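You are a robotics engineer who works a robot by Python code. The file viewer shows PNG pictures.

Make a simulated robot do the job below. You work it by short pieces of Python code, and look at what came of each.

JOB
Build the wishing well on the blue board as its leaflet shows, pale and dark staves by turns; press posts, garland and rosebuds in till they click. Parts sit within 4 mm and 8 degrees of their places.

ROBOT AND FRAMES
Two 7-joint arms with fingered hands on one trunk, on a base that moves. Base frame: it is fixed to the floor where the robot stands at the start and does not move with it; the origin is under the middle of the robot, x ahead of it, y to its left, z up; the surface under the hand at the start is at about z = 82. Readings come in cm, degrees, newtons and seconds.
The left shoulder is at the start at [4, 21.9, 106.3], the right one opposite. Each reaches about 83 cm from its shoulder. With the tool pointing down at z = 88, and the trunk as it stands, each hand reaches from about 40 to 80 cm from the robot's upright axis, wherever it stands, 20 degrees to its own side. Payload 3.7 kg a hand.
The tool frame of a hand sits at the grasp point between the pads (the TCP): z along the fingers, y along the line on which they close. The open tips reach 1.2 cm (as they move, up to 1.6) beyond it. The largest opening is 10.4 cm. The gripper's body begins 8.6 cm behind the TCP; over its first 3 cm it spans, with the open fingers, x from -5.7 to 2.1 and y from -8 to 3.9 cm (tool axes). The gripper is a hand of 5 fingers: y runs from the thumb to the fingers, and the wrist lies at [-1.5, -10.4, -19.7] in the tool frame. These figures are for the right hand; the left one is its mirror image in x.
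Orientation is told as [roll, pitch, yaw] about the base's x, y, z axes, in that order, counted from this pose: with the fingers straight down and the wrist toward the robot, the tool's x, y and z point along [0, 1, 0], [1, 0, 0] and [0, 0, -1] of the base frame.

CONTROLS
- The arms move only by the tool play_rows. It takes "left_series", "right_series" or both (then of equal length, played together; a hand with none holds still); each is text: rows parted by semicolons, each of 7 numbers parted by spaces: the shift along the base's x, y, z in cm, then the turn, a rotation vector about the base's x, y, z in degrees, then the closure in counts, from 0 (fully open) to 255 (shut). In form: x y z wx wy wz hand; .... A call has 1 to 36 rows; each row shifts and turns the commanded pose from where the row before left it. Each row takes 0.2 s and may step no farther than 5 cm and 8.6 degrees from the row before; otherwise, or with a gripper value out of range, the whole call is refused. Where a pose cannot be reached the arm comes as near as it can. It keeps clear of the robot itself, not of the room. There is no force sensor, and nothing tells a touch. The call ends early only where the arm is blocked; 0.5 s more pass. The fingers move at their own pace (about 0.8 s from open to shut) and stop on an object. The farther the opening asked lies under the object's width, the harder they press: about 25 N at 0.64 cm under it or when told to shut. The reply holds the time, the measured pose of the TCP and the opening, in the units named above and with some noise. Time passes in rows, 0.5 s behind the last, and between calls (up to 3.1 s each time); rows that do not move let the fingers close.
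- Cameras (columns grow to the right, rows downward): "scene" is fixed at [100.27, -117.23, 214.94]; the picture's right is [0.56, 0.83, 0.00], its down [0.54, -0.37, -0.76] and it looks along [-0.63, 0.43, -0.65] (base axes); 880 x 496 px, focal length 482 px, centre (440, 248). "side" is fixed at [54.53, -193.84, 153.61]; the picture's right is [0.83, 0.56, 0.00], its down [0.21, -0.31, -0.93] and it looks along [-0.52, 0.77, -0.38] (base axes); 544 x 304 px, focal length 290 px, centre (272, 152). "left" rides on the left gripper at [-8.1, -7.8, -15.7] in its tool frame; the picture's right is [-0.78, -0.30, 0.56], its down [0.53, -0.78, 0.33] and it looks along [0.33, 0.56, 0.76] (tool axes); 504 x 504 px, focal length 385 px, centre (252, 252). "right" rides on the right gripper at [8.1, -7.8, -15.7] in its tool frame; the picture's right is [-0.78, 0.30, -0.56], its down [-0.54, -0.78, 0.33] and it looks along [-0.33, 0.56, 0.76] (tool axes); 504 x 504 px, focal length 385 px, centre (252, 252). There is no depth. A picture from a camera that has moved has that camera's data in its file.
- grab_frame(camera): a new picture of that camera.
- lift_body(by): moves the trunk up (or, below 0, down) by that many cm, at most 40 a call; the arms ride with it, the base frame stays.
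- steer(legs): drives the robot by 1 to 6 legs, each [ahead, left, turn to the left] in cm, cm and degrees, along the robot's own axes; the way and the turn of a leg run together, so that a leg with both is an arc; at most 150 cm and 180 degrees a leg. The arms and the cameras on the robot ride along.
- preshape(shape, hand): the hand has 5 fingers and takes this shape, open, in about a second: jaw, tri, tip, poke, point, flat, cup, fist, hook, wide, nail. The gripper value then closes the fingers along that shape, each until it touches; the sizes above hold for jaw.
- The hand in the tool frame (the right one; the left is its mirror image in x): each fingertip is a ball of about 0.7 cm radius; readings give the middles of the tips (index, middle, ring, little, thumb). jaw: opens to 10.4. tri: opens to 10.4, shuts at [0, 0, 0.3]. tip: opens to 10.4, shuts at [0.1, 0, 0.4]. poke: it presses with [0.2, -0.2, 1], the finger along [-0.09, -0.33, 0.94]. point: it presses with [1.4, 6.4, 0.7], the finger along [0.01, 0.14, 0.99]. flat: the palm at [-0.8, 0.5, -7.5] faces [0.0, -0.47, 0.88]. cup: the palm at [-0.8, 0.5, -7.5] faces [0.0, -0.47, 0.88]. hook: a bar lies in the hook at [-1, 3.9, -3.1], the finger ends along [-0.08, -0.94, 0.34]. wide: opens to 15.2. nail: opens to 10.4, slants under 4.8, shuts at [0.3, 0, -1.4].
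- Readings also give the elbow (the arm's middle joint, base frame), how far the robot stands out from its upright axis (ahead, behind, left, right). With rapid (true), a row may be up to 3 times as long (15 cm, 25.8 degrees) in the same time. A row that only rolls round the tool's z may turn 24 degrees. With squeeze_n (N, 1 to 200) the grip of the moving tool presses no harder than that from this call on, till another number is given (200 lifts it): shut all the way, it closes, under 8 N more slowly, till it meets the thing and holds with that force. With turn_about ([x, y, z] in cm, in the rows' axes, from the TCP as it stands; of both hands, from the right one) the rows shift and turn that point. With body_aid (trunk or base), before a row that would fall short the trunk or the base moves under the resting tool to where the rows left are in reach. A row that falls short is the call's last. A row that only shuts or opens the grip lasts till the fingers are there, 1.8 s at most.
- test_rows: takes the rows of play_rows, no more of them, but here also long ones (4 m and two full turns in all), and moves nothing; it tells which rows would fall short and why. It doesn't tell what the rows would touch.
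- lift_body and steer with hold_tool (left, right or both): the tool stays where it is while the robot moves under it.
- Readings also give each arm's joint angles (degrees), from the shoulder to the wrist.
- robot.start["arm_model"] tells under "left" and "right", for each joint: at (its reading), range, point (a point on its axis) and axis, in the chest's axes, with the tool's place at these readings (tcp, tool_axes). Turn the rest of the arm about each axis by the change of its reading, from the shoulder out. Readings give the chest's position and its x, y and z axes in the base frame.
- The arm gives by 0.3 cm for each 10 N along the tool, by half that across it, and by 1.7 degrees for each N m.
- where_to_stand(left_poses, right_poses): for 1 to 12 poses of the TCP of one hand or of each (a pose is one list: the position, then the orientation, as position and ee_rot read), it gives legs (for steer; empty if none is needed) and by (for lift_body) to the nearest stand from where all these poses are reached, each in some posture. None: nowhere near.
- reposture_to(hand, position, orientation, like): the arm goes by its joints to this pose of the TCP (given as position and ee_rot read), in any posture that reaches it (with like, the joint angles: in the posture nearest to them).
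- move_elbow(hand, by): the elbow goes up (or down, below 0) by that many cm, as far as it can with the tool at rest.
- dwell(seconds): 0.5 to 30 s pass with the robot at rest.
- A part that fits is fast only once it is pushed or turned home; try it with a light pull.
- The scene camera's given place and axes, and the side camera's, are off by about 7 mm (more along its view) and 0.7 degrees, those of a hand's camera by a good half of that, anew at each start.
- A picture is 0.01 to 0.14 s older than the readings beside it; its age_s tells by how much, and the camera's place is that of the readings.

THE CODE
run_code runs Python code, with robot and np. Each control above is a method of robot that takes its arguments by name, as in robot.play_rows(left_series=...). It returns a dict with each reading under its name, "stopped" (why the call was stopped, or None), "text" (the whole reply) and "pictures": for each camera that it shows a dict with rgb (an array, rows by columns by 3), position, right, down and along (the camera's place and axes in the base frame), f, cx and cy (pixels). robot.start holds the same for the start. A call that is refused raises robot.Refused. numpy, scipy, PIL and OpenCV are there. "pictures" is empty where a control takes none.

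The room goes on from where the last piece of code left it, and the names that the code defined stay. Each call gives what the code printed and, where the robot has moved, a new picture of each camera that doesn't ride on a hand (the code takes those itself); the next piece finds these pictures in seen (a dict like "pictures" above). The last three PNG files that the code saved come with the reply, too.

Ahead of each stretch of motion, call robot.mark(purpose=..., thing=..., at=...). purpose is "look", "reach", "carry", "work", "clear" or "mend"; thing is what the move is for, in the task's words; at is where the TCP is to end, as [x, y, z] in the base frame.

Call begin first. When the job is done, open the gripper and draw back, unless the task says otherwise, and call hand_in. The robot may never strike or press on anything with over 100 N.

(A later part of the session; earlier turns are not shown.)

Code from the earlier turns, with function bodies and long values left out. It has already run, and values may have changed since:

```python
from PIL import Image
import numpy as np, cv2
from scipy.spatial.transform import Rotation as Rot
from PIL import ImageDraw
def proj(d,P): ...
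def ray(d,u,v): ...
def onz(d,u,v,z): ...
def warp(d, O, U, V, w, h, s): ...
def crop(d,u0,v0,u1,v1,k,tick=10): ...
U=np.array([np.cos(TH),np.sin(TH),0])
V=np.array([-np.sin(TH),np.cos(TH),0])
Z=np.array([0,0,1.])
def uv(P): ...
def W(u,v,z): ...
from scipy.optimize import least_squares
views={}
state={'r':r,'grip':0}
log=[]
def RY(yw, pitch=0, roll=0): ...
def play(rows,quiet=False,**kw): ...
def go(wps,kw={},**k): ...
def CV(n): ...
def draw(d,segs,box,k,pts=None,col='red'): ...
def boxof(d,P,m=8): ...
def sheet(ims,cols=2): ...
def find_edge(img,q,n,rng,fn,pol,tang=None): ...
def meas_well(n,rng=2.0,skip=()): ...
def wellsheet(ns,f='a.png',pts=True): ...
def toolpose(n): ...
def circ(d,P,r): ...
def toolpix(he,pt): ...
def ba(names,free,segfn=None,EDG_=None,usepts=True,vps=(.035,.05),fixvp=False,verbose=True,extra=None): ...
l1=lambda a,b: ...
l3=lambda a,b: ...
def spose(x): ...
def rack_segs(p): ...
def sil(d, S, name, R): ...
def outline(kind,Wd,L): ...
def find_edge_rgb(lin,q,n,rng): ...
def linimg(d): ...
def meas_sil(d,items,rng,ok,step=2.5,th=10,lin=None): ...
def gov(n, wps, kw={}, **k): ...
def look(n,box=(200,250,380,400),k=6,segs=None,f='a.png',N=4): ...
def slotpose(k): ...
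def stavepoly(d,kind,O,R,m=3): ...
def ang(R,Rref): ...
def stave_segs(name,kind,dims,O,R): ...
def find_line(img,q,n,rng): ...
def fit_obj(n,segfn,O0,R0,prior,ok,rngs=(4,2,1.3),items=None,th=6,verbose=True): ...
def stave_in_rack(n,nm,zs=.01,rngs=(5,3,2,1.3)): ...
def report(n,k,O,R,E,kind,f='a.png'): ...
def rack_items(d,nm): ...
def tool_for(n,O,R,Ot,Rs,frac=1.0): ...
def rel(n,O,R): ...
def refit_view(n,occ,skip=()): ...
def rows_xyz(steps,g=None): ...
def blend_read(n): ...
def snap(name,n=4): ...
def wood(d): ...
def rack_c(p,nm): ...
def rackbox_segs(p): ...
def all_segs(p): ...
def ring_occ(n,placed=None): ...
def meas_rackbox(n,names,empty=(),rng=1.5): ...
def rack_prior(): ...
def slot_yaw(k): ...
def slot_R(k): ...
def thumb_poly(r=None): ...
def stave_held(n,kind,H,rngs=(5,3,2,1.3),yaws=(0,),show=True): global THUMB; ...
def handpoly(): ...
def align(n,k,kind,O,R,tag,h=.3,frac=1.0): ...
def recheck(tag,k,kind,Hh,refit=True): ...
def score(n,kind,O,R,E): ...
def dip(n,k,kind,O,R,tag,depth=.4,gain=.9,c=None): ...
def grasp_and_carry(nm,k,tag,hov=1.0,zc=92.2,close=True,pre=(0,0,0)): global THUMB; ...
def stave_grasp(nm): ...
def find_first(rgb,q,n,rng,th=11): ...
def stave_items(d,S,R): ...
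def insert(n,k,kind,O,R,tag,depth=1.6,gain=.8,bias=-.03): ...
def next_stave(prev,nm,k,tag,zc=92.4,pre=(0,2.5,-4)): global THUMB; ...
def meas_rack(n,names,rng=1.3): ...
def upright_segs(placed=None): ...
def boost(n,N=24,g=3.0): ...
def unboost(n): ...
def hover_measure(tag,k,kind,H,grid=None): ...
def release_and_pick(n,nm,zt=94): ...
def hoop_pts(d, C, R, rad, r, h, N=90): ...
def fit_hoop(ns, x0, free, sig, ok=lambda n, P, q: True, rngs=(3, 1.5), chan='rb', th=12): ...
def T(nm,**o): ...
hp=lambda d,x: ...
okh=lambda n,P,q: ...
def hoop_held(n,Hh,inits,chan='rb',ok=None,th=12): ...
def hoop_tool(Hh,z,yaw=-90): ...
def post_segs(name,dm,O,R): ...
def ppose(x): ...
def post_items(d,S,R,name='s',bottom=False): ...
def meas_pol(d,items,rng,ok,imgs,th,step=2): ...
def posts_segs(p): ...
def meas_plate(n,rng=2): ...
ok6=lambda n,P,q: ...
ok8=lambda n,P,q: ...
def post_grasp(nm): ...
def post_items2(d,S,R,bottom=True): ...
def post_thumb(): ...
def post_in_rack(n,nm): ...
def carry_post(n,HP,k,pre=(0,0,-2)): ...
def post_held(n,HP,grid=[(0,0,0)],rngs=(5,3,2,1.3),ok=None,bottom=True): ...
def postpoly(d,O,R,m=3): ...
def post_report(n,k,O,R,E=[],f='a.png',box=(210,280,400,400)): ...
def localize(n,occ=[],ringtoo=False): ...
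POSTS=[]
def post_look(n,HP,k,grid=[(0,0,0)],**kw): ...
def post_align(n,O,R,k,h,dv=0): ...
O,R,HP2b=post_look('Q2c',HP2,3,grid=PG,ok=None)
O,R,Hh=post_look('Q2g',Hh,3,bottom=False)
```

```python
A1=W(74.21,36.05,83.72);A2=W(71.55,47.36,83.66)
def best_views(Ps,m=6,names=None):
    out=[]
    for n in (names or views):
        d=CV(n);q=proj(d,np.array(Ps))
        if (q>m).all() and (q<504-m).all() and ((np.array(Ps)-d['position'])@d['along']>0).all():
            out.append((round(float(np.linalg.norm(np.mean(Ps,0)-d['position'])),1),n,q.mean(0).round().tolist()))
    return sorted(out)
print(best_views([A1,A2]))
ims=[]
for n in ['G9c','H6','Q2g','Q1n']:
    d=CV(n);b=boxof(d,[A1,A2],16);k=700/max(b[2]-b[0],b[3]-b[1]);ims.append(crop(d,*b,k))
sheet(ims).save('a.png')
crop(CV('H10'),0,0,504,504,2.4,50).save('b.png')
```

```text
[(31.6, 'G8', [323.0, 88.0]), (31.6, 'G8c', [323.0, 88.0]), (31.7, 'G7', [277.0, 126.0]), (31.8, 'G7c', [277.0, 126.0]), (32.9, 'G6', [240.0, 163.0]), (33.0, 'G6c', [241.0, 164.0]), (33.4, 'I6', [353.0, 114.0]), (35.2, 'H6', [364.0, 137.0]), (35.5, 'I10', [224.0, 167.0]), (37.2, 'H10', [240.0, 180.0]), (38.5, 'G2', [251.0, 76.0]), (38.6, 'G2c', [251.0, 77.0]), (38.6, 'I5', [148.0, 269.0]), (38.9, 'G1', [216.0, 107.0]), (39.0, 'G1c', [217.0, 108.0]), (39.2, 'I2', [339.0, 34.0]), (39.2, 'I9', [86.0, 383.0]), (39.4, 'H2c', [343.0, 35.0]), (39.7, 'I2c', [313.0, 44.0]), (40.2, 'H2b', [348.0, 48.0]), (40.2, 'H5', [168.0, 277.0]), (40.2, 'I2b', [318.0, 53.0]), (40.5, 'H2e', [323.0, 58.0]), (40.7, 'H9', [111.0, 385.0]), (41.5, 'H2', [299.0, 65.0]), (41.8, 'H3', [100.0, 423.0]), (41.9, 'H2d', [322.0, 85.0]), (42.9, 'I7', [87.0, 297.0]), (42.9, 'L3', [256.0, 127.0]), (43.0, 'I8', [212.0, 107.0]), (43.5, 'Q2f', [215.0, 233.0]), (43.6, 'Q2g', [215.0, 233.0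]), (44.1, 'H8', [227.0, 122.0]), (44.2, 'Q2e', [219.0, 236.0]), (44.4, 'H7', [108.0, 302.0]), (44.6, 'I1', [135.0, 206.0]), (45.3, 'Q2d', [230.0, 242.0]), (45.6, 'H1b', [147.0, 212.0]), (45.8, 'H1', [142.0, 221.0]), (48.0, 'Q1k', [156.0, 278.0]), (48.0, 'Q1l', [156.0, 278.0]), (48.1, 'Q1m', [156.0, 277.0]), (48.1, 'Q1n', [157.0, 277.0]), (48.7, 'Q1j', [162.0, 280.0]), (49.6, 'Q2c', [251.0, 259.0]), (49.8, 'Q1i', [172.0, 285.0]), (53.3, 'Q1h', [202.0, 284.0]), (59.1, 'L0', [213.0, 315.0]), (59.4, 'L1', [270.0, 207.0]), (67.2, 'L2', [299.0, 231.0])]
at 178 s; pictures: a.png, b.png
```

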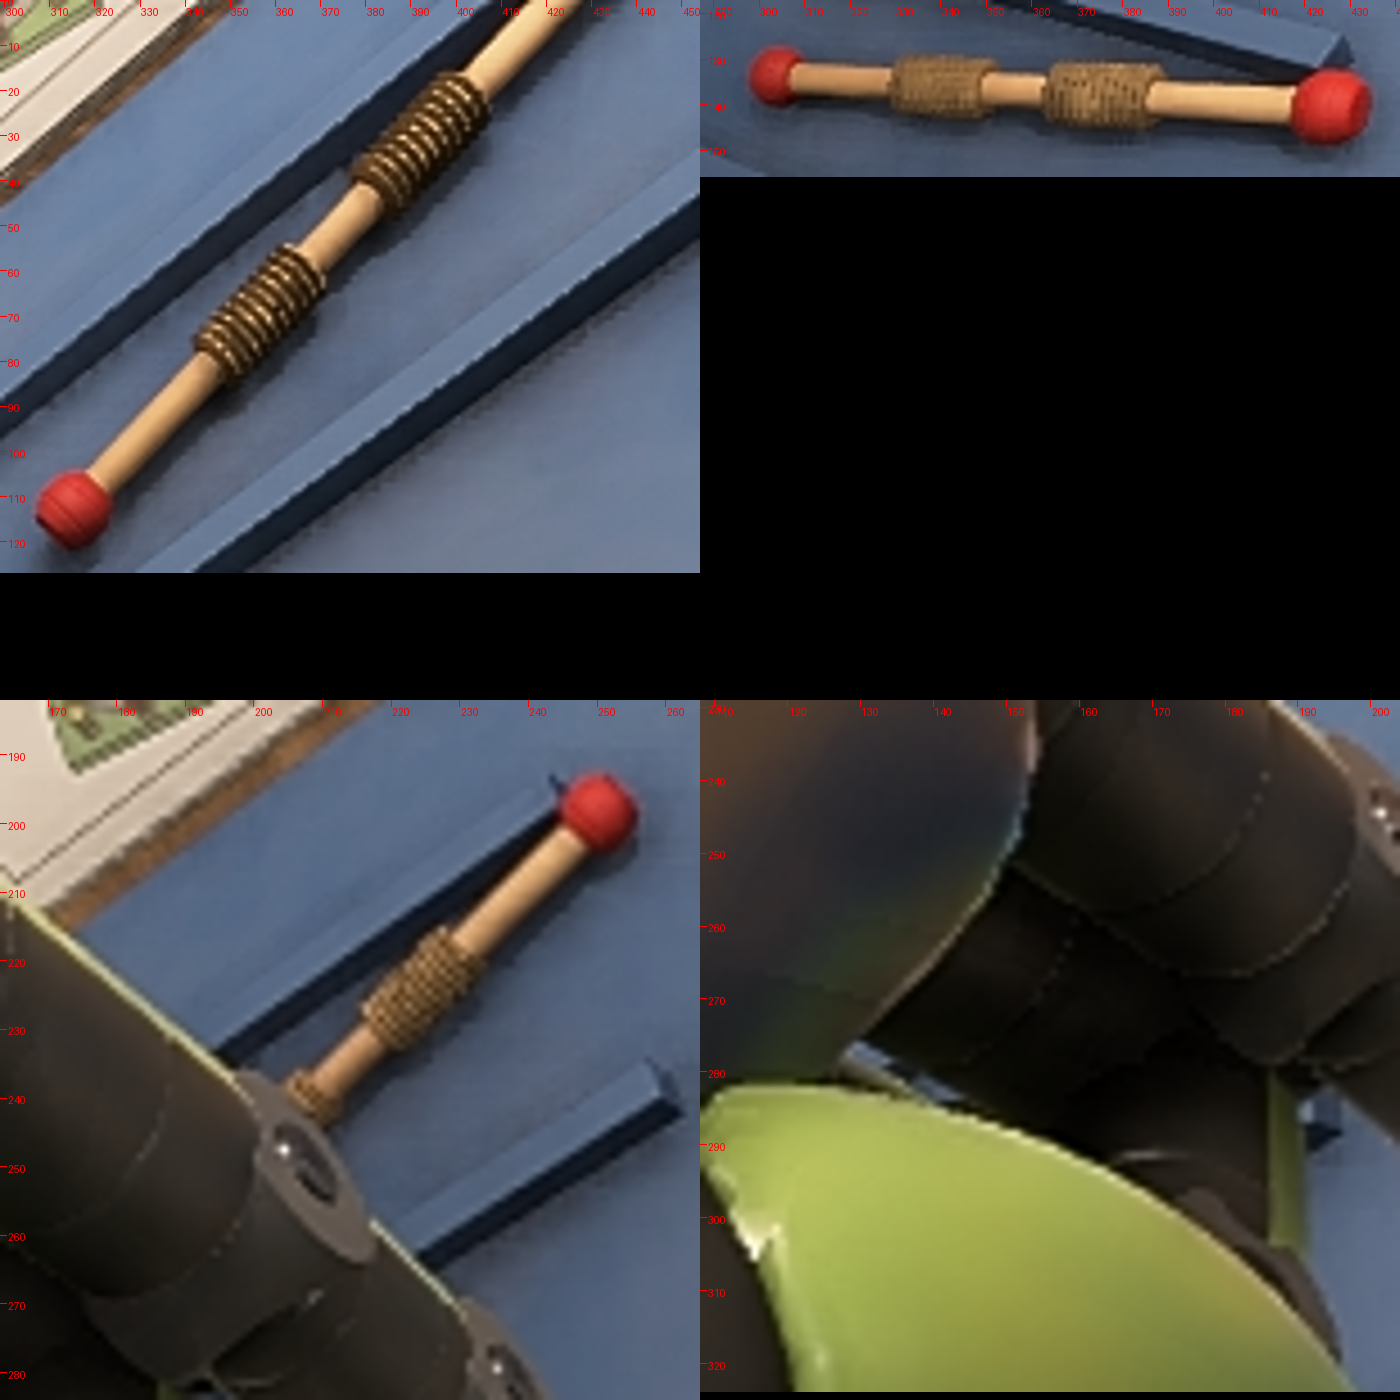

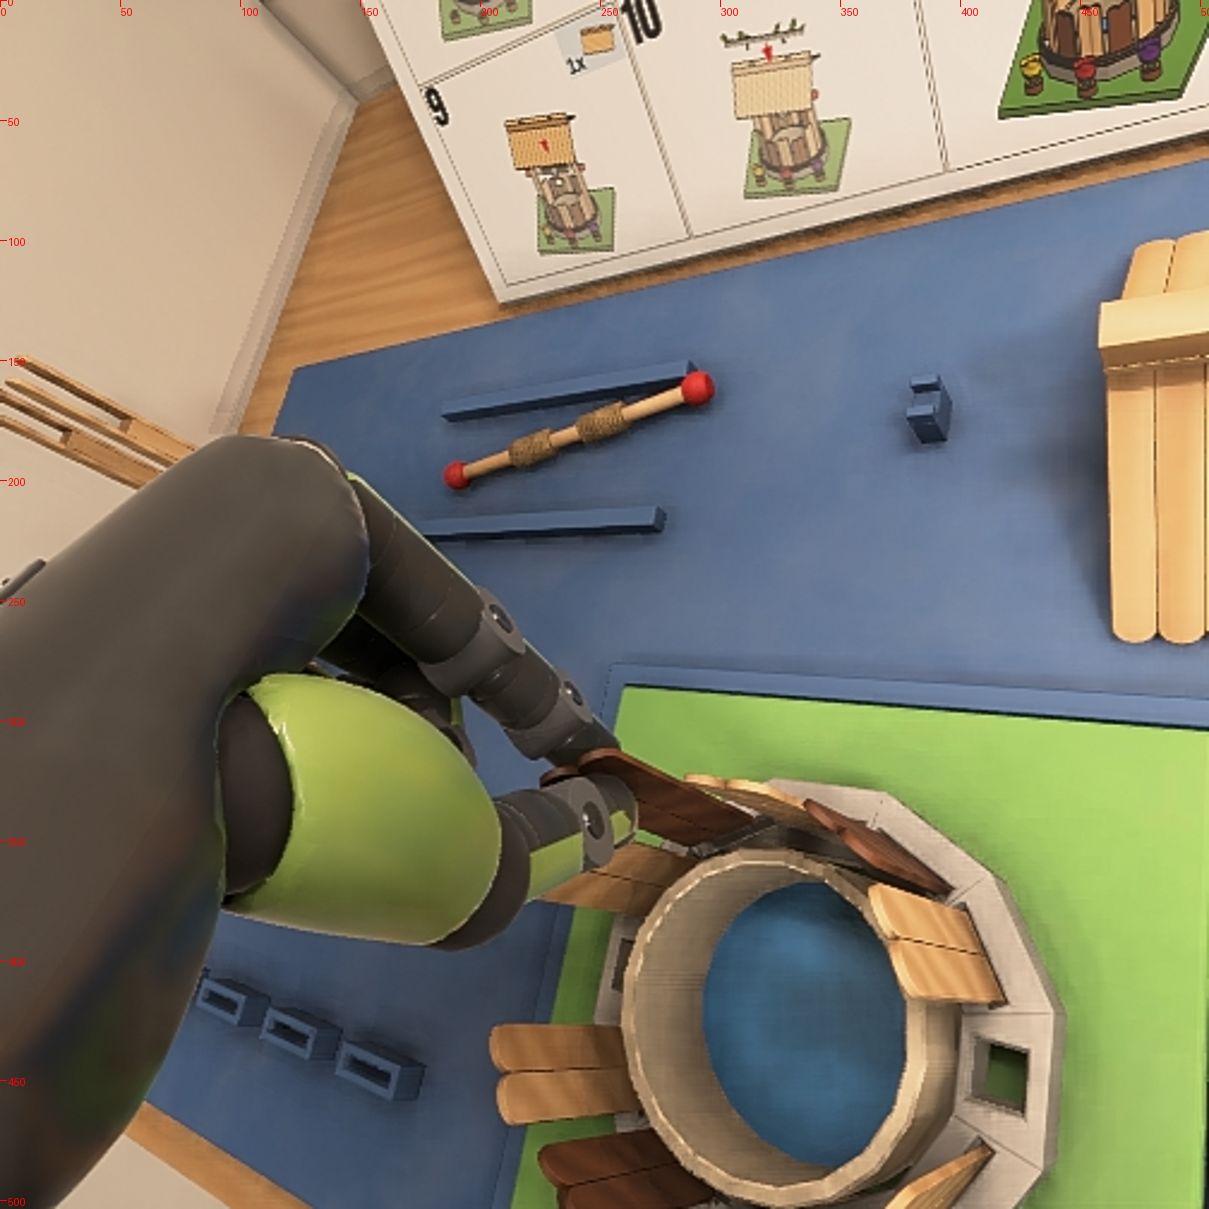

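```python
redf=lambda a:(a[...,0]>1.7*a[...,1])&(a[...,0]>1.7*a[...,2])&(a[...,0]>50)
def redness(d):
    a=d['rgb'].astype(float);return (a[...,0]-1.55*a[...,1]+.45*a[...,2])/(a.sum(2)+40)*300
def sphere_edges(d,C,r,img,rng=2.5,skip=None,th=8,N=36):
    v=C-d['position'];D=np.linalg.norm(v);v/=D;a=np.cross(v,Z);a/=np.linalg.norm(a);b=np.cross(v,a);out=[];qc=proj(d,C)
    for t in np.arange(N)*2*np.pi/N:
        o=np.cos(t)*a+np.sin(t)*b
        if skip is not None and skip(o): continue
        q=proj(d,C+r*o);nn=(q-qc)/np.linalg.norm(q-qc);e=find_edge(img,q,nn,rng,None,-1)
        if e and e[1]>th: out.append(e[0])
    return np.array(out)
def ray_dist(d,Q,C):
    r=np.array([ray(d,*q) for q in Q]);r/=np.linalg.norm(r,axis=1)[:,None];w=C-d['position'];return np.linalg.norm(np.cross(r,w),axis=1)
ax=(A2-A1)/np.linalg.norm(A2-A1)
names=['G8','G7','G6','H6','I6','H10','I10','G2','G1','L3','H8','I8','Q2g','G9c','G10c','H5','H9']
KN=[]
for C0 in (A1,A2):
    C=C0.copy();r=.58
    for it in range(3):
        obs=[]
        for n in names:
            d=CV(n);q=proj(d,C)
            if not ((q>14).all() and (q<490).all()): continue
            if not redf(d['rgb'].astype(float))[int(q[1]),int(q[0])]: continue
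            Q=sphere_edges(d,C,r,redness(d),2.5 if it==0 else 1.5,skip=lambda o:abs(o@ax)>.6)
            if len(Q)>8: obs.append((n,d,Q))
        s=least_squares(lambda x:np.concatenate([ray_dist(d,Q,x[:3])-x[3] for n,d,Q in obs]),np.r_[C,r],loss='soft_l1',f_scale=.03);C,r=s.x[:3],s.x[3]
    print(uv(C).round(3),r.round(3),[(n,np.median(np.abs(ray_dist(d,Q,C)-r)).round(2)) for n,d,Q in obs]);KN.append(C)
print(np.linalg.norm(KN[1]-KN[0]))
ax=(KN[1]-KN[0])/np.linalg.norm(KN[1]-KN[0]);AM=(KN[0]+KN[1])/2;ay=np.cross(ax,Z);print(uv(AM),np.degrees(np.arctan2(-ax@U,ax@V)))
ims=[]
for n in ['G8','G7','G6','G10c','G9c']:
    d=CV(n);v=AM-d['position'];w=np.cross(v,ax);w/=np.linalg.norm(w)
    im=Image.fromarray(warp(d,AM-7*ax-1.2*w,ax,w,14,2.4,100));dr=ImageDraw.Draw(im)
    for i in range(15): dr.line([(i*100,0),(i*100,25)],fill='white');dr.text((i*100+2,25),str(i-7))
    for y in (-.5,-.3,0,.3,.5): dr.line([(0,120+y*100),(30,120+y*100)],fill='white');dr.line([(680,120+y*100),(720,120+y*100)],fill='white')
    ims.append(im)
sheet(ims,1).save('a.png')
ims=[]
for n in ['G8','G7','G6','G2']:
    d=CV(n);im=Image.fromarray(warp(d,W(77,49,83.6),-V,-U,14,8,50));dr=ImageDraw.Draw(im)
    for i in range(9): dr.line([(0,i*50),(20,i*50)],fill='white');dr.text((22,i*50-4),str(77-i));dr.line([(355,i*50),(375,i*50)],fill='white')
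    ims.append(im)
sheet(ims).save('b.png')
```

```text
[74.292 36.156 83.535] 0.607 [('G8', np.float64(0.02)), ('G7', np.float64(0.03)), ('G6', np.float64(0.1)), ('H6', np.float64(0.02)), ('I6', np.float64(0.04)), ('H10', np.float64(0.02)), ('I10', np.float64(0.02)), ('G2', np.float64(0.02)), ('G1', np.float64(0.01)), ('L3', np.float64(0.02)), ('H8', np.float64(0.01)), ('I8', np.float64(0.02)), ('Q2g', np.float64(0.02)), ('H5', np.float64(0.02))]
[71.584 47.371 83.531] 0.587 [('G8', np.float64(0.01)), ('G7', np.float64(0.04)), ('G6', np.float64(0.11)), ('H6', np.float64(0.01)), ('I6', np.float64(0.03)), ('H10', np.float64(0.01)), ('I10', np.float64(0.01)), ('G2', np.float64(0.0)), ('G1', np.float64(0.01)), ('L3', np.float64(0.01)), ('H8', np.float64(0.02)), ('I8', np.float64(0.03)), ('G9c', np.float64(0.01)), ('G10c', np.float64(0.01)), ('H9', np.float64(0.04))]
11.536853849868029
[72.93803265 41.76323147 83.53270172] 13.574397098508669
at 178 s; pictures: a.png, b.png
```

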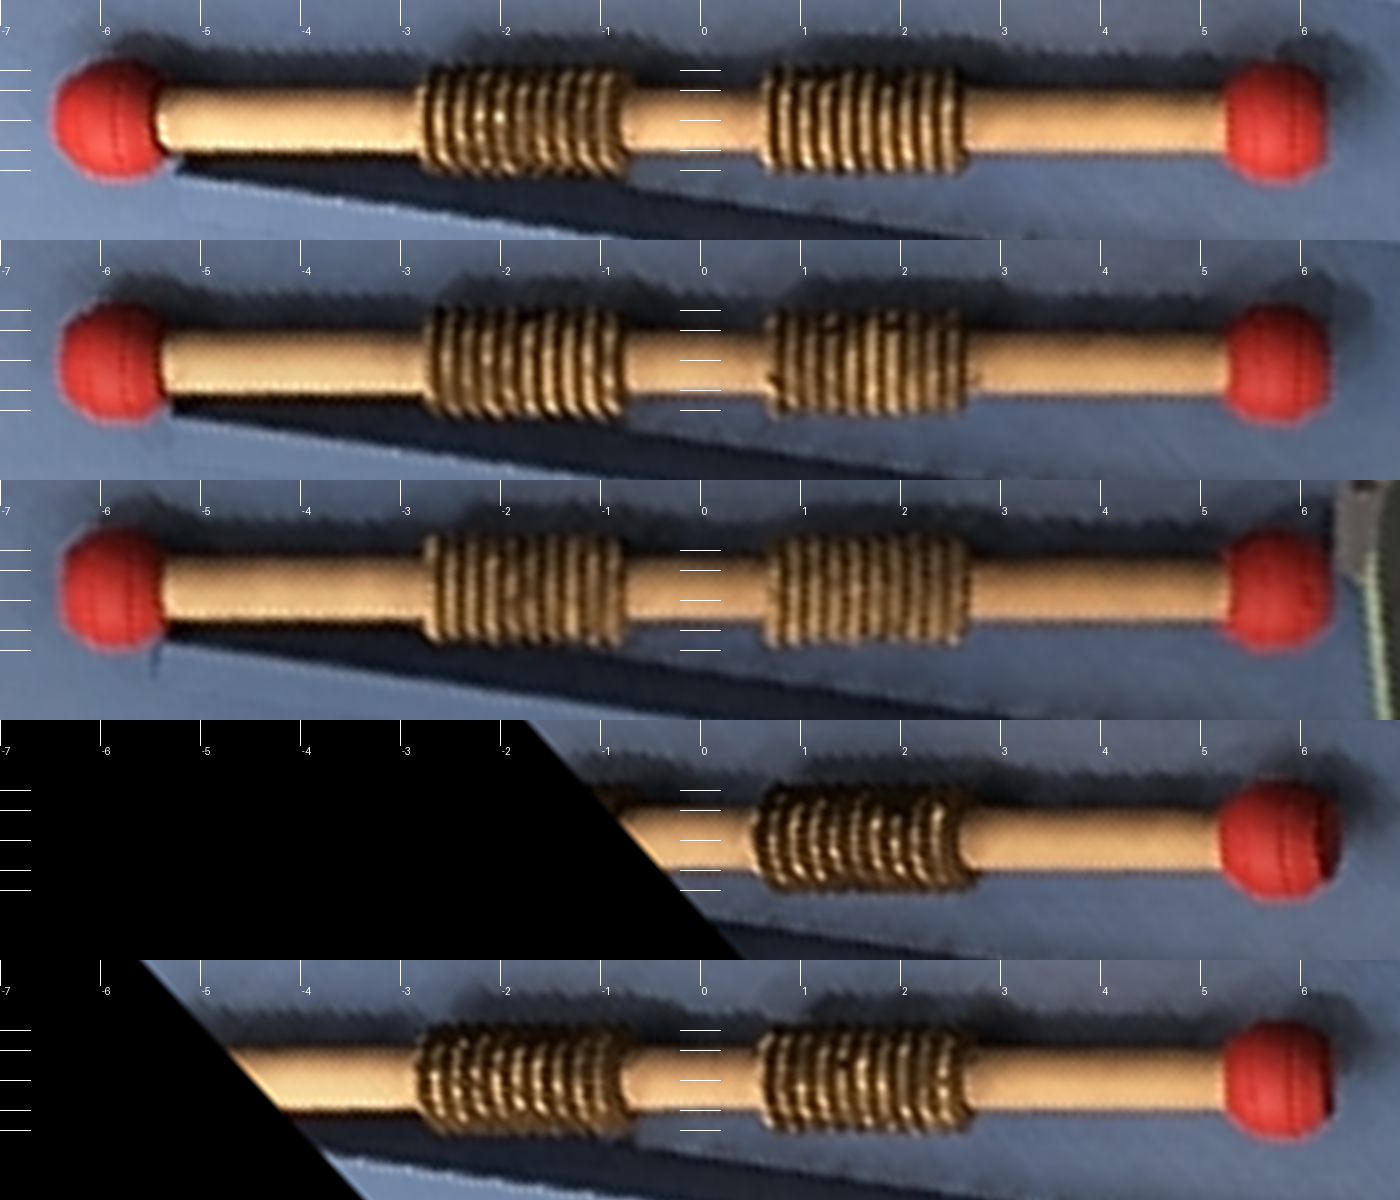

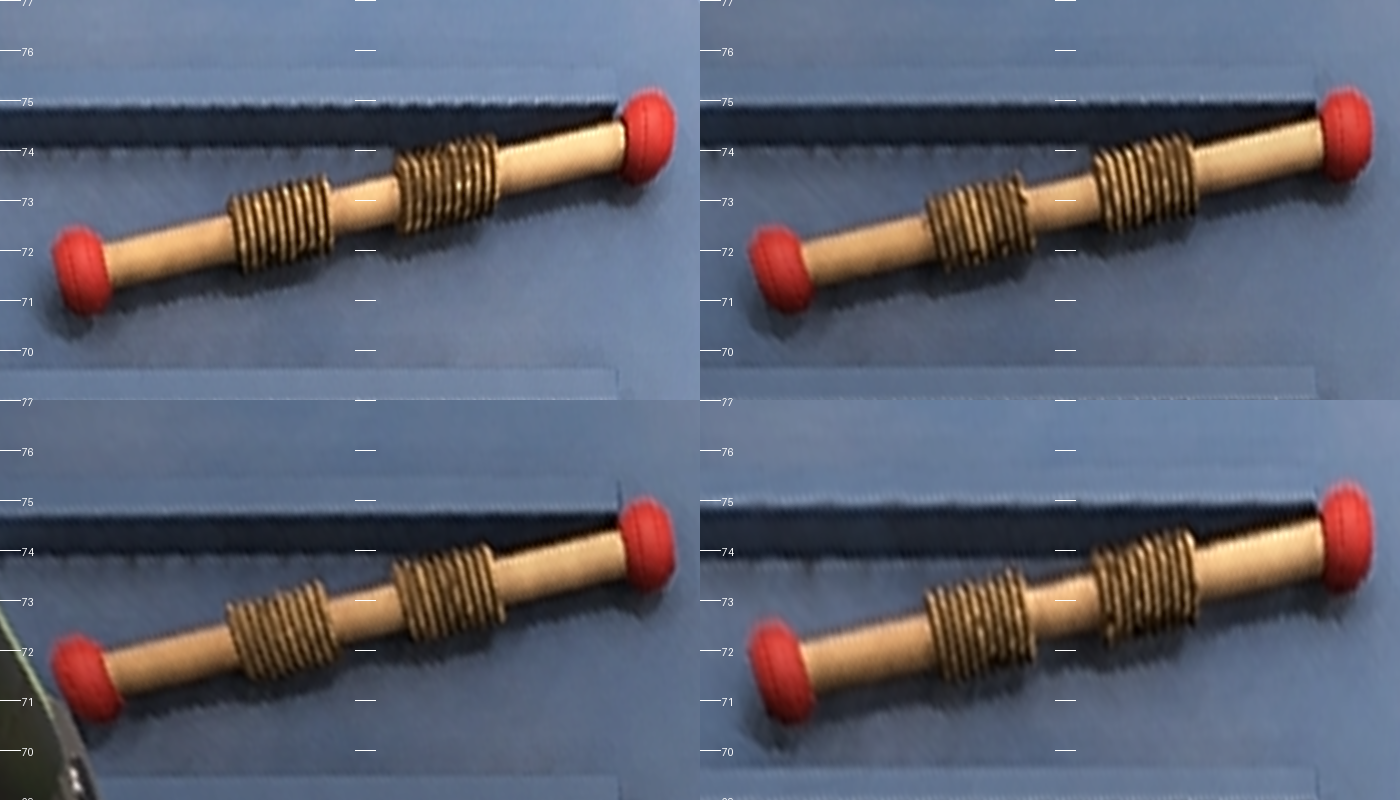

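```python
for rows,r in log:
    p=uv(np.array(r['left_position']))
    if p[2]<90: print(r['t'],p.round(1),r['left_ee_rot'],uv(np.array(r['left_elbow'])).round(1))
print(robot.start['arm_model']['left'])
```

```text
9.3 [49.4 43.  89.5] [0.1, 0.1, 23.8] [ 16.1  59.  120.2]
10.6 [49.5 43.  89.5] [0.1, 0.1, 23.9] [ 16.1  59.  120.2]
19.4 [49.2 47.4 89.6] [-0.1, 0.3, 24.1] [ 14.1  58.8 121.8]
20.7 [49.2 47.3 89.6] [0.0, 0.3, 24.1] [ 14.1  58.8 121.8]
33.2 [52.4 24.4 89.3] [-0.7, -3.8, 89.4] [ 39.1  40.7 119.1]
34.7 [52.4 24.4 89.3] [-0.6, -3.7, 89.3] [ 39.1  40.7 119.1]
38.2 [49.2 51.5 89.6] [-0.1, 0.2, 24.2] [ 10.1  59.7 110.8]
40.1 [49.3 51.4 89.6] [-0.1, 0.2, 24.2] [ 10.2  59.3 110.8]
50.0 [49.4 55.9 89.7] [-0.1, 0.3, 23.7] [  9.7  59.3 111.1]
51.3 [49.5 56.  89.7] [-0.1, 0.2, 23.7] [  9.6  59.3 111.6]
62.1 [49.5 60.2 89.6] [-0.1, -0.2, 23.9] [  9.8  59.6 112.1]
63.2 [49.5 60.2 89.5] [-0.1, -0.2, 23.9] [  9.8  59.6 112.1]
72.6 [57.3 42.9 89.5] [0.1, -0.1, 24.2] [ 21.6  57.6 116.3]
73.7 [57.4 42.9 89.6] [0.1, -0.1, 24.2] [ 21.6  57.6 116.3]
84.3 [57.5 47.2 88.9] [0.0, 0.1, 24.1] [ 19.9  58.4 116.3]
85.8 [57.5 47.1 88.9] [0.0, 0.0, 24.1] [ 19.9  58.4 116.3]
90.7 [51.  30.2 89.9] [-0.1, -1.4, -0.3] [ 22.5  57.3 115.8]
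92.2 [51.  30.2 90. ] [-0.1, -1.4, -0.3] [ 22.5  57.3 115.8]
95.1 [57.4 51.5 88.7] [0.0, 0.1, 23.9] [ 19.   58.4 116.8]
96.2 [57.3 51.6 88.7] [0.0, 0.1, 23.9] [ 19.   58.4 116.8]
106.0 [57.3 55.9 88.8] [-0.3, -0.1, 24.3] [ 18.4  58.7 116.7]
107.3 [57.3 55.9 88.8] [-0.3, -0.1, 24.3] [ 18.4  58.7 116.7]
112.6 [58.7 25.7 89.8] [-0.3, -2.1, 0.3] [ 29.4  53.1 113.4]
114.1 [58.7 25.7 89.8] [-0.3, -2.1, 0.3] [ 29.4  53.1 113.4]
117.7 [57.5 60.2 88.8] [-0.3, -0.1, 23.7] [ 18.5  58.6 116.7]
119.2 [57.4 60.2 88.9] [-0.3, -0.1, 23.8] [ 18.5  58.6 116.7]
129.4 [64.6  3.2 85.5] [0.1, -0.1, -6.1] [ 40.2  34.3 106.4]
130.5 [64.6  3.4 84.3] [0.2, -0.4, -6.2] [ 39.8  34.  105.9]
131.3 [64.7  3.4 84.3] [-0.2, 0.1, -6.0] [ 39.9  34.  105.8]
133.1 [64.5  3.5 86.5] [-0.2, 0.2, -6.1] [ 40.3  34.9 107.3]
138.9 [54.7 33.4 88.7] [-0.9, -7.2, -65.6] [ 28.1  53.8 110.7]
140.2 [54.7 33.4 88.7] [-0.9, -7.2, -65.6] [ 28.1  53.8 110.7]
144.1 [61.1 31.4 86.6] [0.1, 0.1, -37.9] [ 30.   51.9 109.4]
145.2 [60.3 31.1 86.4] [0.1, 0.2, -37.9] [ 29.7  52.3 109.2]
145.9 [60.3 30.9 86.5] [0.0, 0.1, -37.9] [ 29.6  52.3 109.4]
{'at': [48.08, 109.68, -8.69, 102.9, 109.41, -88.59, 9.2], 'range': [[-66.0, 170.0], [-23.0, 147.0], [-147.0, 147.0], [2.0, 144.0], [-164.0, 164.0], [-115.0, 115.0], [-172.0, 172.0]], 'point': [[3.96, 14.84, 0.09], [3.96, 21.69, 0.11], [1.57, 30.65, 2.26], [-2.46, 51.65, 8.58], [4.92, 51.99, 14.69], [20.9, 48.77, 26.12], [24.21, 48.78, 21.73]], 'axis': [[0.0, -1.0, -0.0021], [0.6678, -0.0015, 0.7443], [0.2507, -0.9411, -0.2268], [0.5919, 0.3344, -0.7334], [-0.8027, 0.1618, -0.574], [-0.1276, -0.9868, -0.0997], [-0.6022, -0.0028, 0.7984]], 'slides': [False, False, False, False, False, False, False], 'tcp': [31.35, 47.34, 6.39], 'tool_axes': [[-0.0001, 1.0, 0.0035], [1.0, 0.0001, 0.0004], [0.0004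, 0.0035, -1.0]]}
at 178 s; pictures: none, as the robot has not moved
```

```python
AXY=13.57;RA=Rot.from_euler('z',24+AXY,degrees=True).as_matrix();AM=(KN[0]+KN[1])/2
Rg=RY(AXY+1.5,0,10);PIN=np.array([-.08,-.1,.43])
Pg=AM+.30*Z-.28*RA[:,0]-Rg@PIN;print(uv(Pg))
robot.mark(purpose='clear',thing='post',at=W(54.8,32.7,101).tolist())
play([np.r_[-.25*Z,0,0,0,255],np.r_[0,0,0,0,0,0,185]])
P,Rt=toolpose('Q2g');P=P-.08*Z
robot.mark(purpose='reach',thing='axle',at=Pg.tolist())
go([(P+5.0*Z,None,None),(W(67,39,102),RY(AXY+1.5,0,10),215),([Pg[0],Pg[1],94],None,225),(Pg+2.2*Z,None,None)],start=(P,Rt),vmax=3.8,blend=3)
def axle_sil(d,O,R,parts=None):
    S=[];a=R[:,1]
    for x0,x1,r in [(-5.3,-2.75,.3),(-2.7,-.7,.52),(-.65,.65,.3),(.7,2.7,.52),(2.75,5.3,.3)]:
        w=np.cross(O+a*(x0+x1)/2-d['position'],a);w/=np.linalg.norm(w)
        for s in (1,-1): S.append((O+a*x0+s*r*w,O+a*x1+s*r*w))
    for x in (-5.78,5.78):
        C=O+a*x;v=C-d['position'];v/=np.linalg.norm(v);p=np.cross(v,Z);p/=np.linalg.norm(p);q=np.cross(v,p);t=np.linspace(0,2*np.pi,25);c=C+.6*(np.cos(t)[:,None]*p+np.sin(t)[:,None]*q)
        S+=list(zip(c[:-1],c[1:]))
    return S
look('X1',box=(170,230,410,420),k=5.5,segs=lambda d:axle_sil(d,AM,RA))
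```

```text
[72.76133989 41.72750843 84.27006091]
t 180.0 stop None uvz [54.67 32.73 97.94] rot [0.8, -0.1, 27.1] open 2.64 elbow [ 25.  56. 115.] q [71.8, 81.1, -67.2, 120.1, 57.8, -76.2, 59.9] tips [-0.03, 2.23, 0.37] [0.12, -2.17, 0.25]
t 182.9 stop None uvz [72.6  41.81 86.48] rot [9.7, 0.1, 39.3] open 1.45 elbow [ 35.  47. 110.] q [69.2, 55.1, -73.4, 62.9, 47.2, -61.9, 44.7] tips [-0.08, 1.26, 0.4] [-0.04, -1.5, 0.22]
X1 tool [72.62 41.79 86.48] [ 9.73  0.1  15.26]
at 183 s; pictures: scene, side, a.png
```

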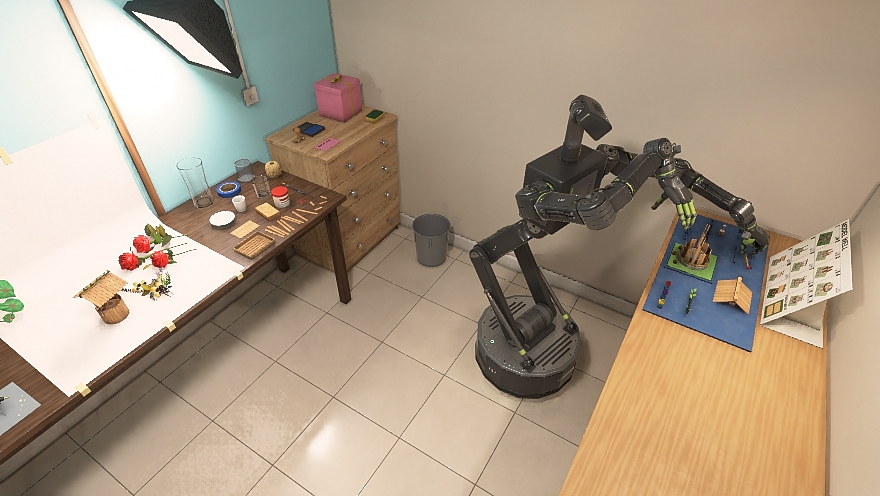

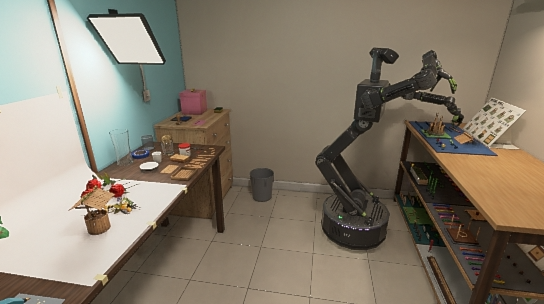

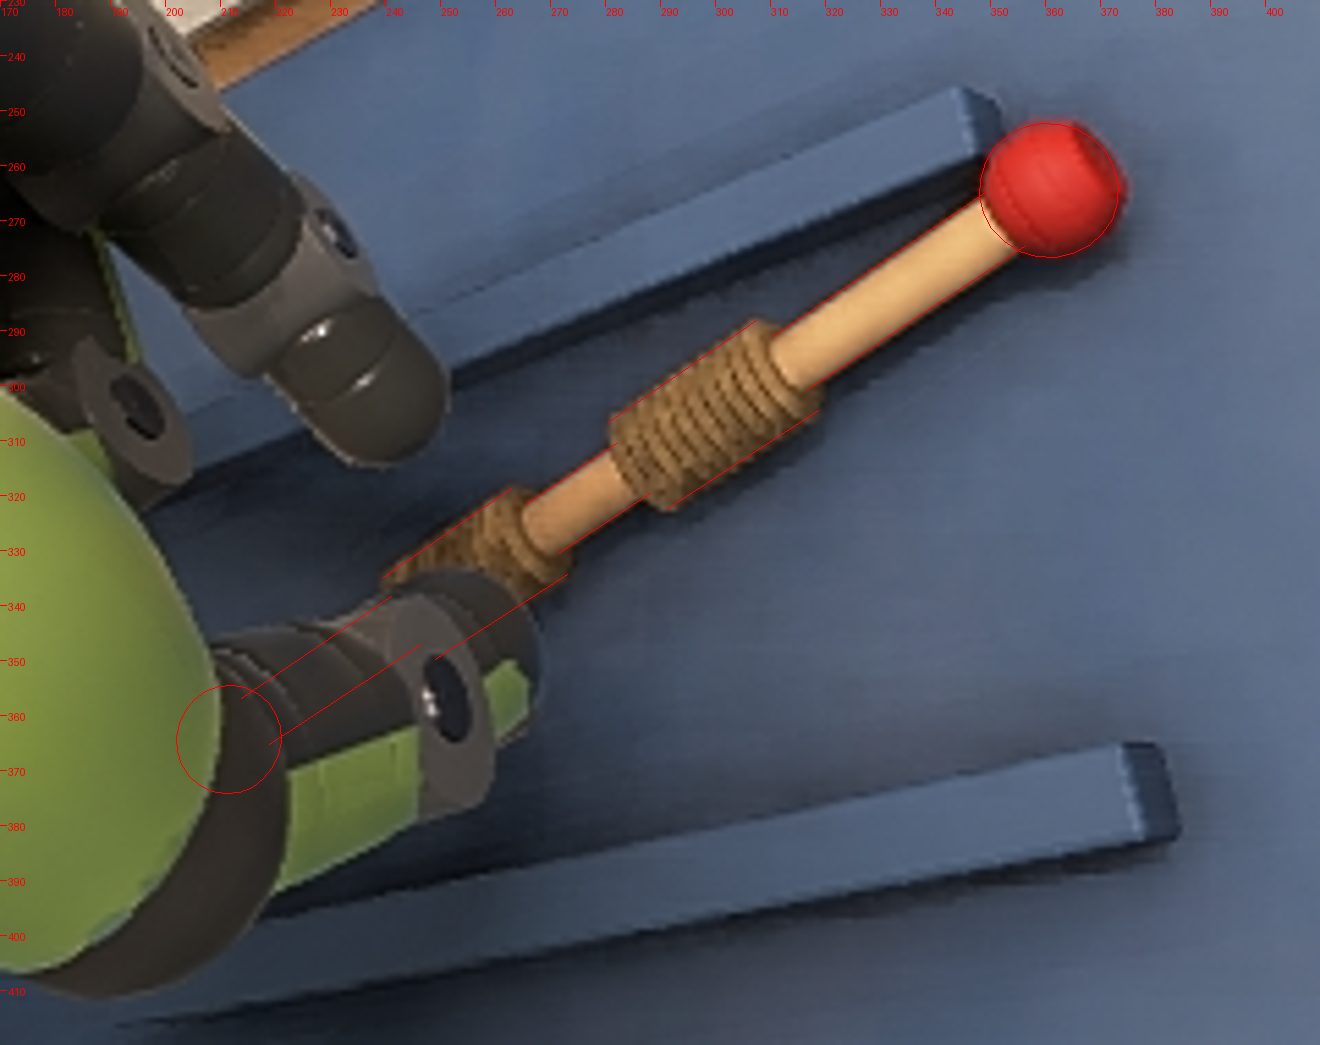

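```python
def fit_axle(n,O0,R0,prior,ok=lambda P,q:True,rngs=(3,1.5,1.2),xs=None,verbose=True):
    d=CV(n);red=redness(d);wd=wood(d);x=np.zeros(5)
    def pose(x): return O0+x[:3],R0@Rot.from_rotvec(np.radians([x[3],0,x[4]])).as_matrix()
    for rng in rngs:
        O,R=pose(x);a=R[:,1];E=[]
        for s0,s1,r,wt in (xs or [(-5.0,-3.0,.3,1),(-2.6,-.9,.52,.4)]):
            for s in np.arange(s0,s1,.12):
                C=O+a*s;w=np.cross(C-d['position'],a);w/=np.linalg.norm(w)
                for sg in (1,-1):
                    q=proj(d,C+sg*r*w)
                    if not ok(C,q): continue
                    t=proj(d,C+sg*r*w+.1*a)-q;t/=np.linalg.norm(t);nn=np.array([-t[1],t[0]]);nn*=np.sign(nn@(q-proj(d,C)))
                    e=find_edge(wd,q,nn,rng,None,-1)
                    if e and e[1]>8: E.append((0,r,wt,e[0],sg))
        for sx in (-5.79,):
            Q=sphere_edges(d,O+a*sx,.6,red,rng,skip=lambda o:abs(o@a)>.55,N=60)
            E+=[(sx,.6,1,q,0) for q in Q if ok(O+a*sx,q)]
        rs=np.array([ray(d,*e[3]) for e in E]);rs/=np.linalg.norm(rs,axis=1)[:,None];sx=np.array([e[0] for e in E]);rr=np.array([e[1] for e in E]);wt=np.array([e[2] for e in E])
        def res(x,raw=False):
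            O,R=pose(x);a=R[:,1];nn=np.cross(rs,a);nn/=np.linalg.norm(nn,axis=1)[:,None]
            dl=np.abs(nn@(O-d['position']));ds=np.linalg.norm(np.cross(rs,O+sx[:,None]*a-d['position']),axis=1)
            e=np.where(sx==0,dl,ds)-rr
            if raw: return e
            return np.r_[np.sign(e)*np.sqrt(np.log1p((e/.03)**2))*wt,prior(O,R)]
        jac=lambda x:np.stack([(res(x+1e-4*e)-res(x))/1e-4 for e in np.eye(5)],1)
        s=least_squares(res,x,jac=jac,method='lm');x=s.x
    e=res(x,True)
    if verbose: print('fit',len(E),'med',np.median(np.abs(e)).round(3),'bias rod',e[(rr==.3)].mean().round(3),'knob',e[sx!=0].mean().round(3),'sd',np.sqrt(np.diag(np.linalg.inv(s.jac.T@s.jac))).round(2))
    return (*pose(x),[q[3] for q in E])
O,R,E=fit_axle('X1',AM,RA,lambda O,R:np.r_[(O-AM)/[.2,.2,.05],ang(R,RA)[[0,2]]/[.2,1]])
print(RA.T@(O-AM),ang(R,RA));AM1,RA1=O,R
Pt,Rt=toolpose('X1');ti=Pt+Rt@state['r']['left_fingertips'][0];tt=Pt+Rt@state['r']['left_fingertips'][4];print('index',(R.T@(ti-O)).round(2),'thumb',(R.T@(tt-O)).round(2))
d=CV('X1');print('rail top edge',uv(onz(d,300,278.5,83.7)),uv(onz(d,346,258.5,83.7)),'foot',uv(onz(d,300,283.5,82.93)),uv(O))
draw(d,axle_sil(d,O,R),(230,235,390,350),8,E).save('a.png')
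```

```text
fit 85 med 0.012 bias rod -0.002 knob 0.013 sd [0.03 0.03 0.05 0.2  0.26]
[-0.01309581 -0.02534681  0.01888649] [-2.49773541e-02 -1.97158935e-19 -7.97555571e-02]
index [0.96 0.15 2.52] thumb [-1.79  0.07  2.71]
rail top edge [74.72780066 39.64415601 83.7       ] [74.81536096 36.7416079  83.7       ] foot [74.76443933 40.19614526 82.93      ] [72.93124962 41.73551953 83.55158821]
at 183 s; pictures: a.png
```

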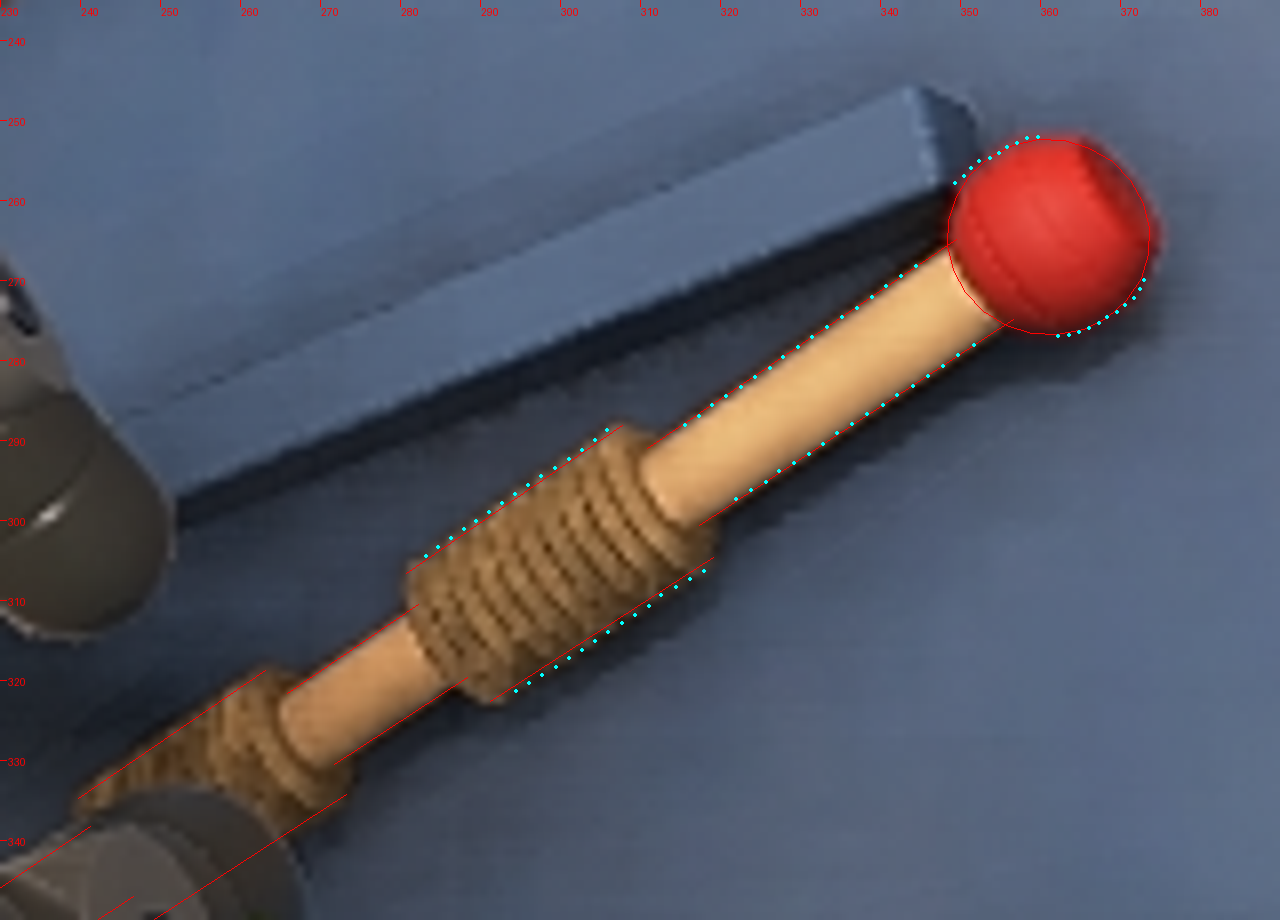

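```python
dl=RA@[.04,-.12,-2.24]
play(rows_xyz([dl*.4,dl*.35,dl*.17,dl*.08]))
look('X2',f=None)
O,R,E=fit_axle('X2',AM1,RA1,lambda O,R:np.r_[(O-AM1)/[.3,.3,.05],ang(R,RA)[[0,2]]/[.2,2]]);print(RA.T@(O-AM1),ang(R,RA))
Pt,Rt=toolpose('X2');ti=Pt+Rt@state['r']['left_fingertips'][0];tt=Pt+Rt@state['r']['left_fingertips'][4];print('index',(R.T@(ti-O)).round(2),'thumb',(R.T@(tt-O)).round(2))
d=CV('X2');draw(d,axle_sil(d,O,R),(200,225,400,380),6.5,E).save('a.png')
```

```text
t 184.3 stop None uvz [72.74 41.65 84.23] rot [9.7, 0.1, 39.3] open 1.45 elbow [ 35.  46. 109.] q [67.1, 53.6, -73.5, 60.7, 46.2, -59.5, 45.6] tips [-0.08, 1.26, 0.4] [-0.04, -1.5, 0.22]
X2 tool [72.84 41.61 84.22] [ 9.66  0.15 15.31]
fit 87 med 0.014 bias rod -0.008 knob 0.016 sd [0.03 0.04 0.05 0.2  0.29]
[0.03846461 0.03839715 0.0211576 ] [-3.30696599e-02  3.39070763e-05  4.99642552e-02]
index [ 1.1  -0.11  0.23] thumb [-1.66 -0.18  0.42]
at 184 s; pictures: scene, side, a.png
```

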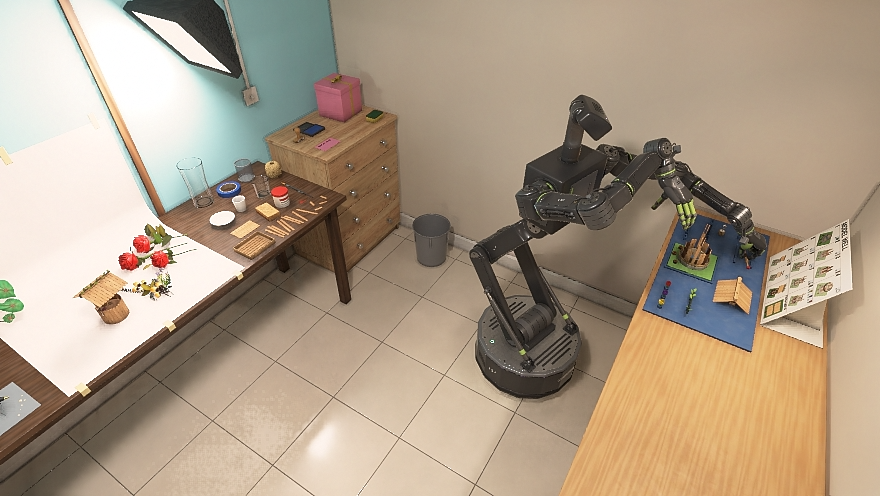

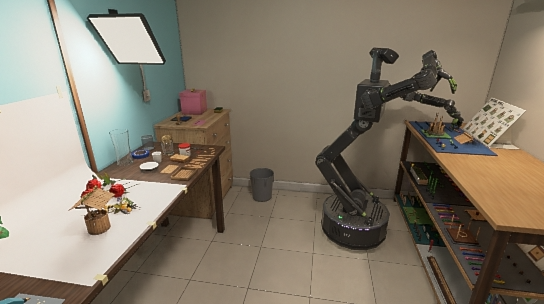

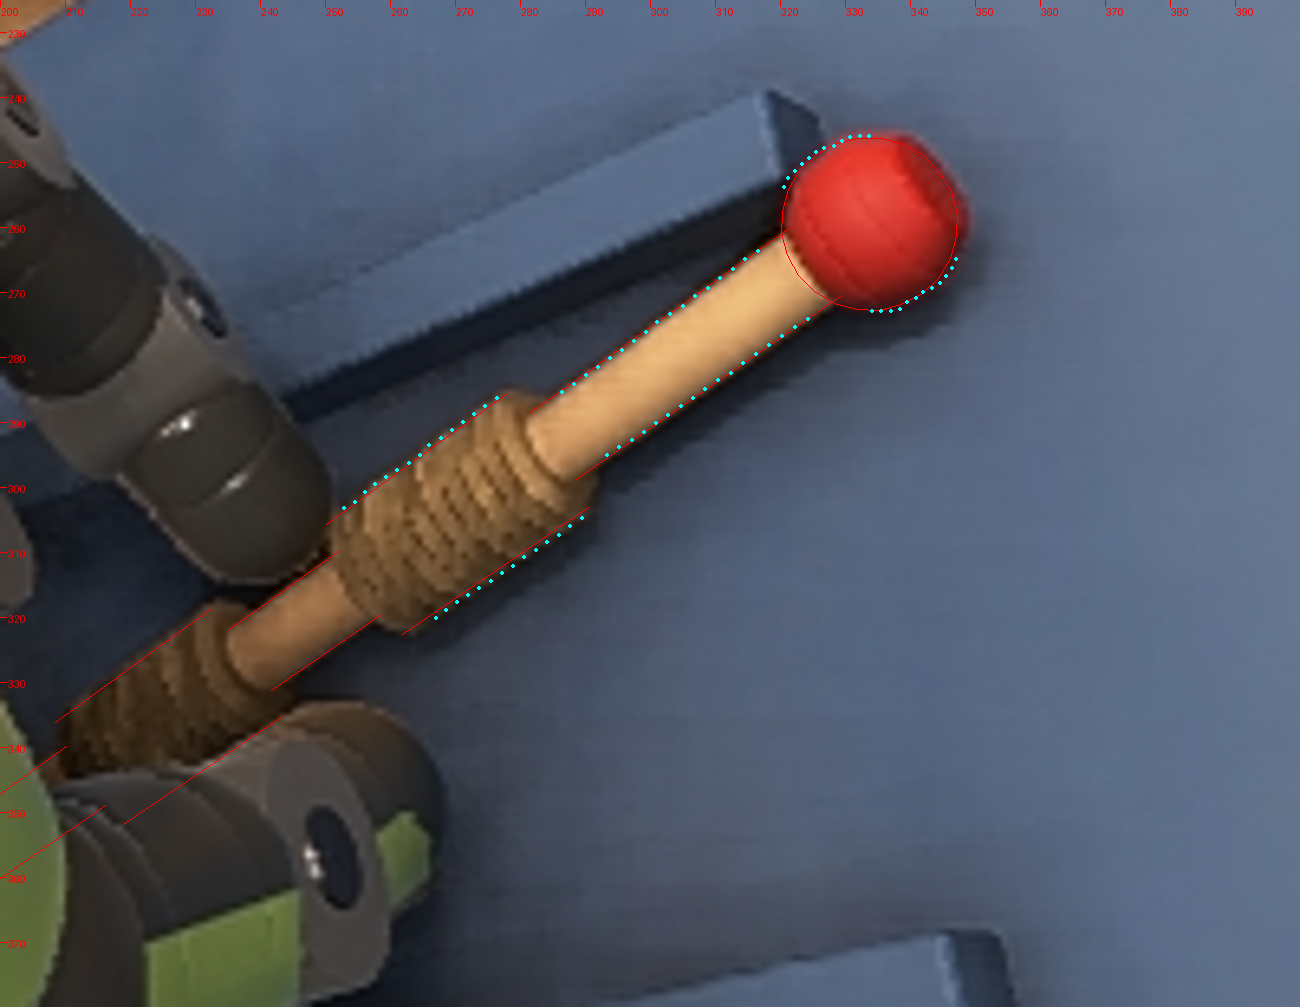

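```python
AM2=O
play([np.r_[RA@[0,.12,0],0,0,0,232],np.r_[RA@[.12,0,0],0,0,0,245],[0,0,0,0,0,0,252]],squeeze_n=4)
look('X3',f=None)
O,R,E=fit_axle('X3',AM2-.15*RA[:,0],RA1,lambda O,R:np.r_[(O-AM2)/[.3,.3,.08],ang(R,RA)[[0,2]]/[.5,5]],rngs=(8,4,2,1.2));print(RA.T@(O-AM2),ang(R,RA))
Pt,Rt=toolpose('X3');ti=Pt+Rt@state['r']['left_fingertips'][0];tt=Pt+Rt@state['r']['left_fingertips'][4];print('index',(R.T@(ti-O)).round(2),'thumb',(R.T@(tt-O)).round(2))
d=CV('X3');draw(d,axle_sil(d,O,R),(200,225,400,380),6.5,E).save('a.png')
```

```text
t 185.9 stop None uvz [72.84 41.71 84.35] rot [9.7, 0.0, 39.3] open 0.0 elbow [ 35.  46. 109.] q [67.3, 53.5, -73.4, 60.3, 46.3, -59.3, 45.2] tips [-0.23, 0.55, 0.48] [0.03, -0.7, 0.36]
X3 tool [72.85 41.76 84.4 ] [ 9.67  0.1  15.33]
fit 87 med 0.01 bias rod -0.008 knob 0.011 sd [0.03 0.05 0.07 0.48 0.35]
[-0.31198275  0.00101938  0.00817974] [-6.98286705e-02  1.65978369e-05 -1.46823112e-01]
index [ 0.75 -0.13  0.3 ] thumb [-0.5   0.07  0.47]
at 186 s; pictures: scene, side, a.png
```

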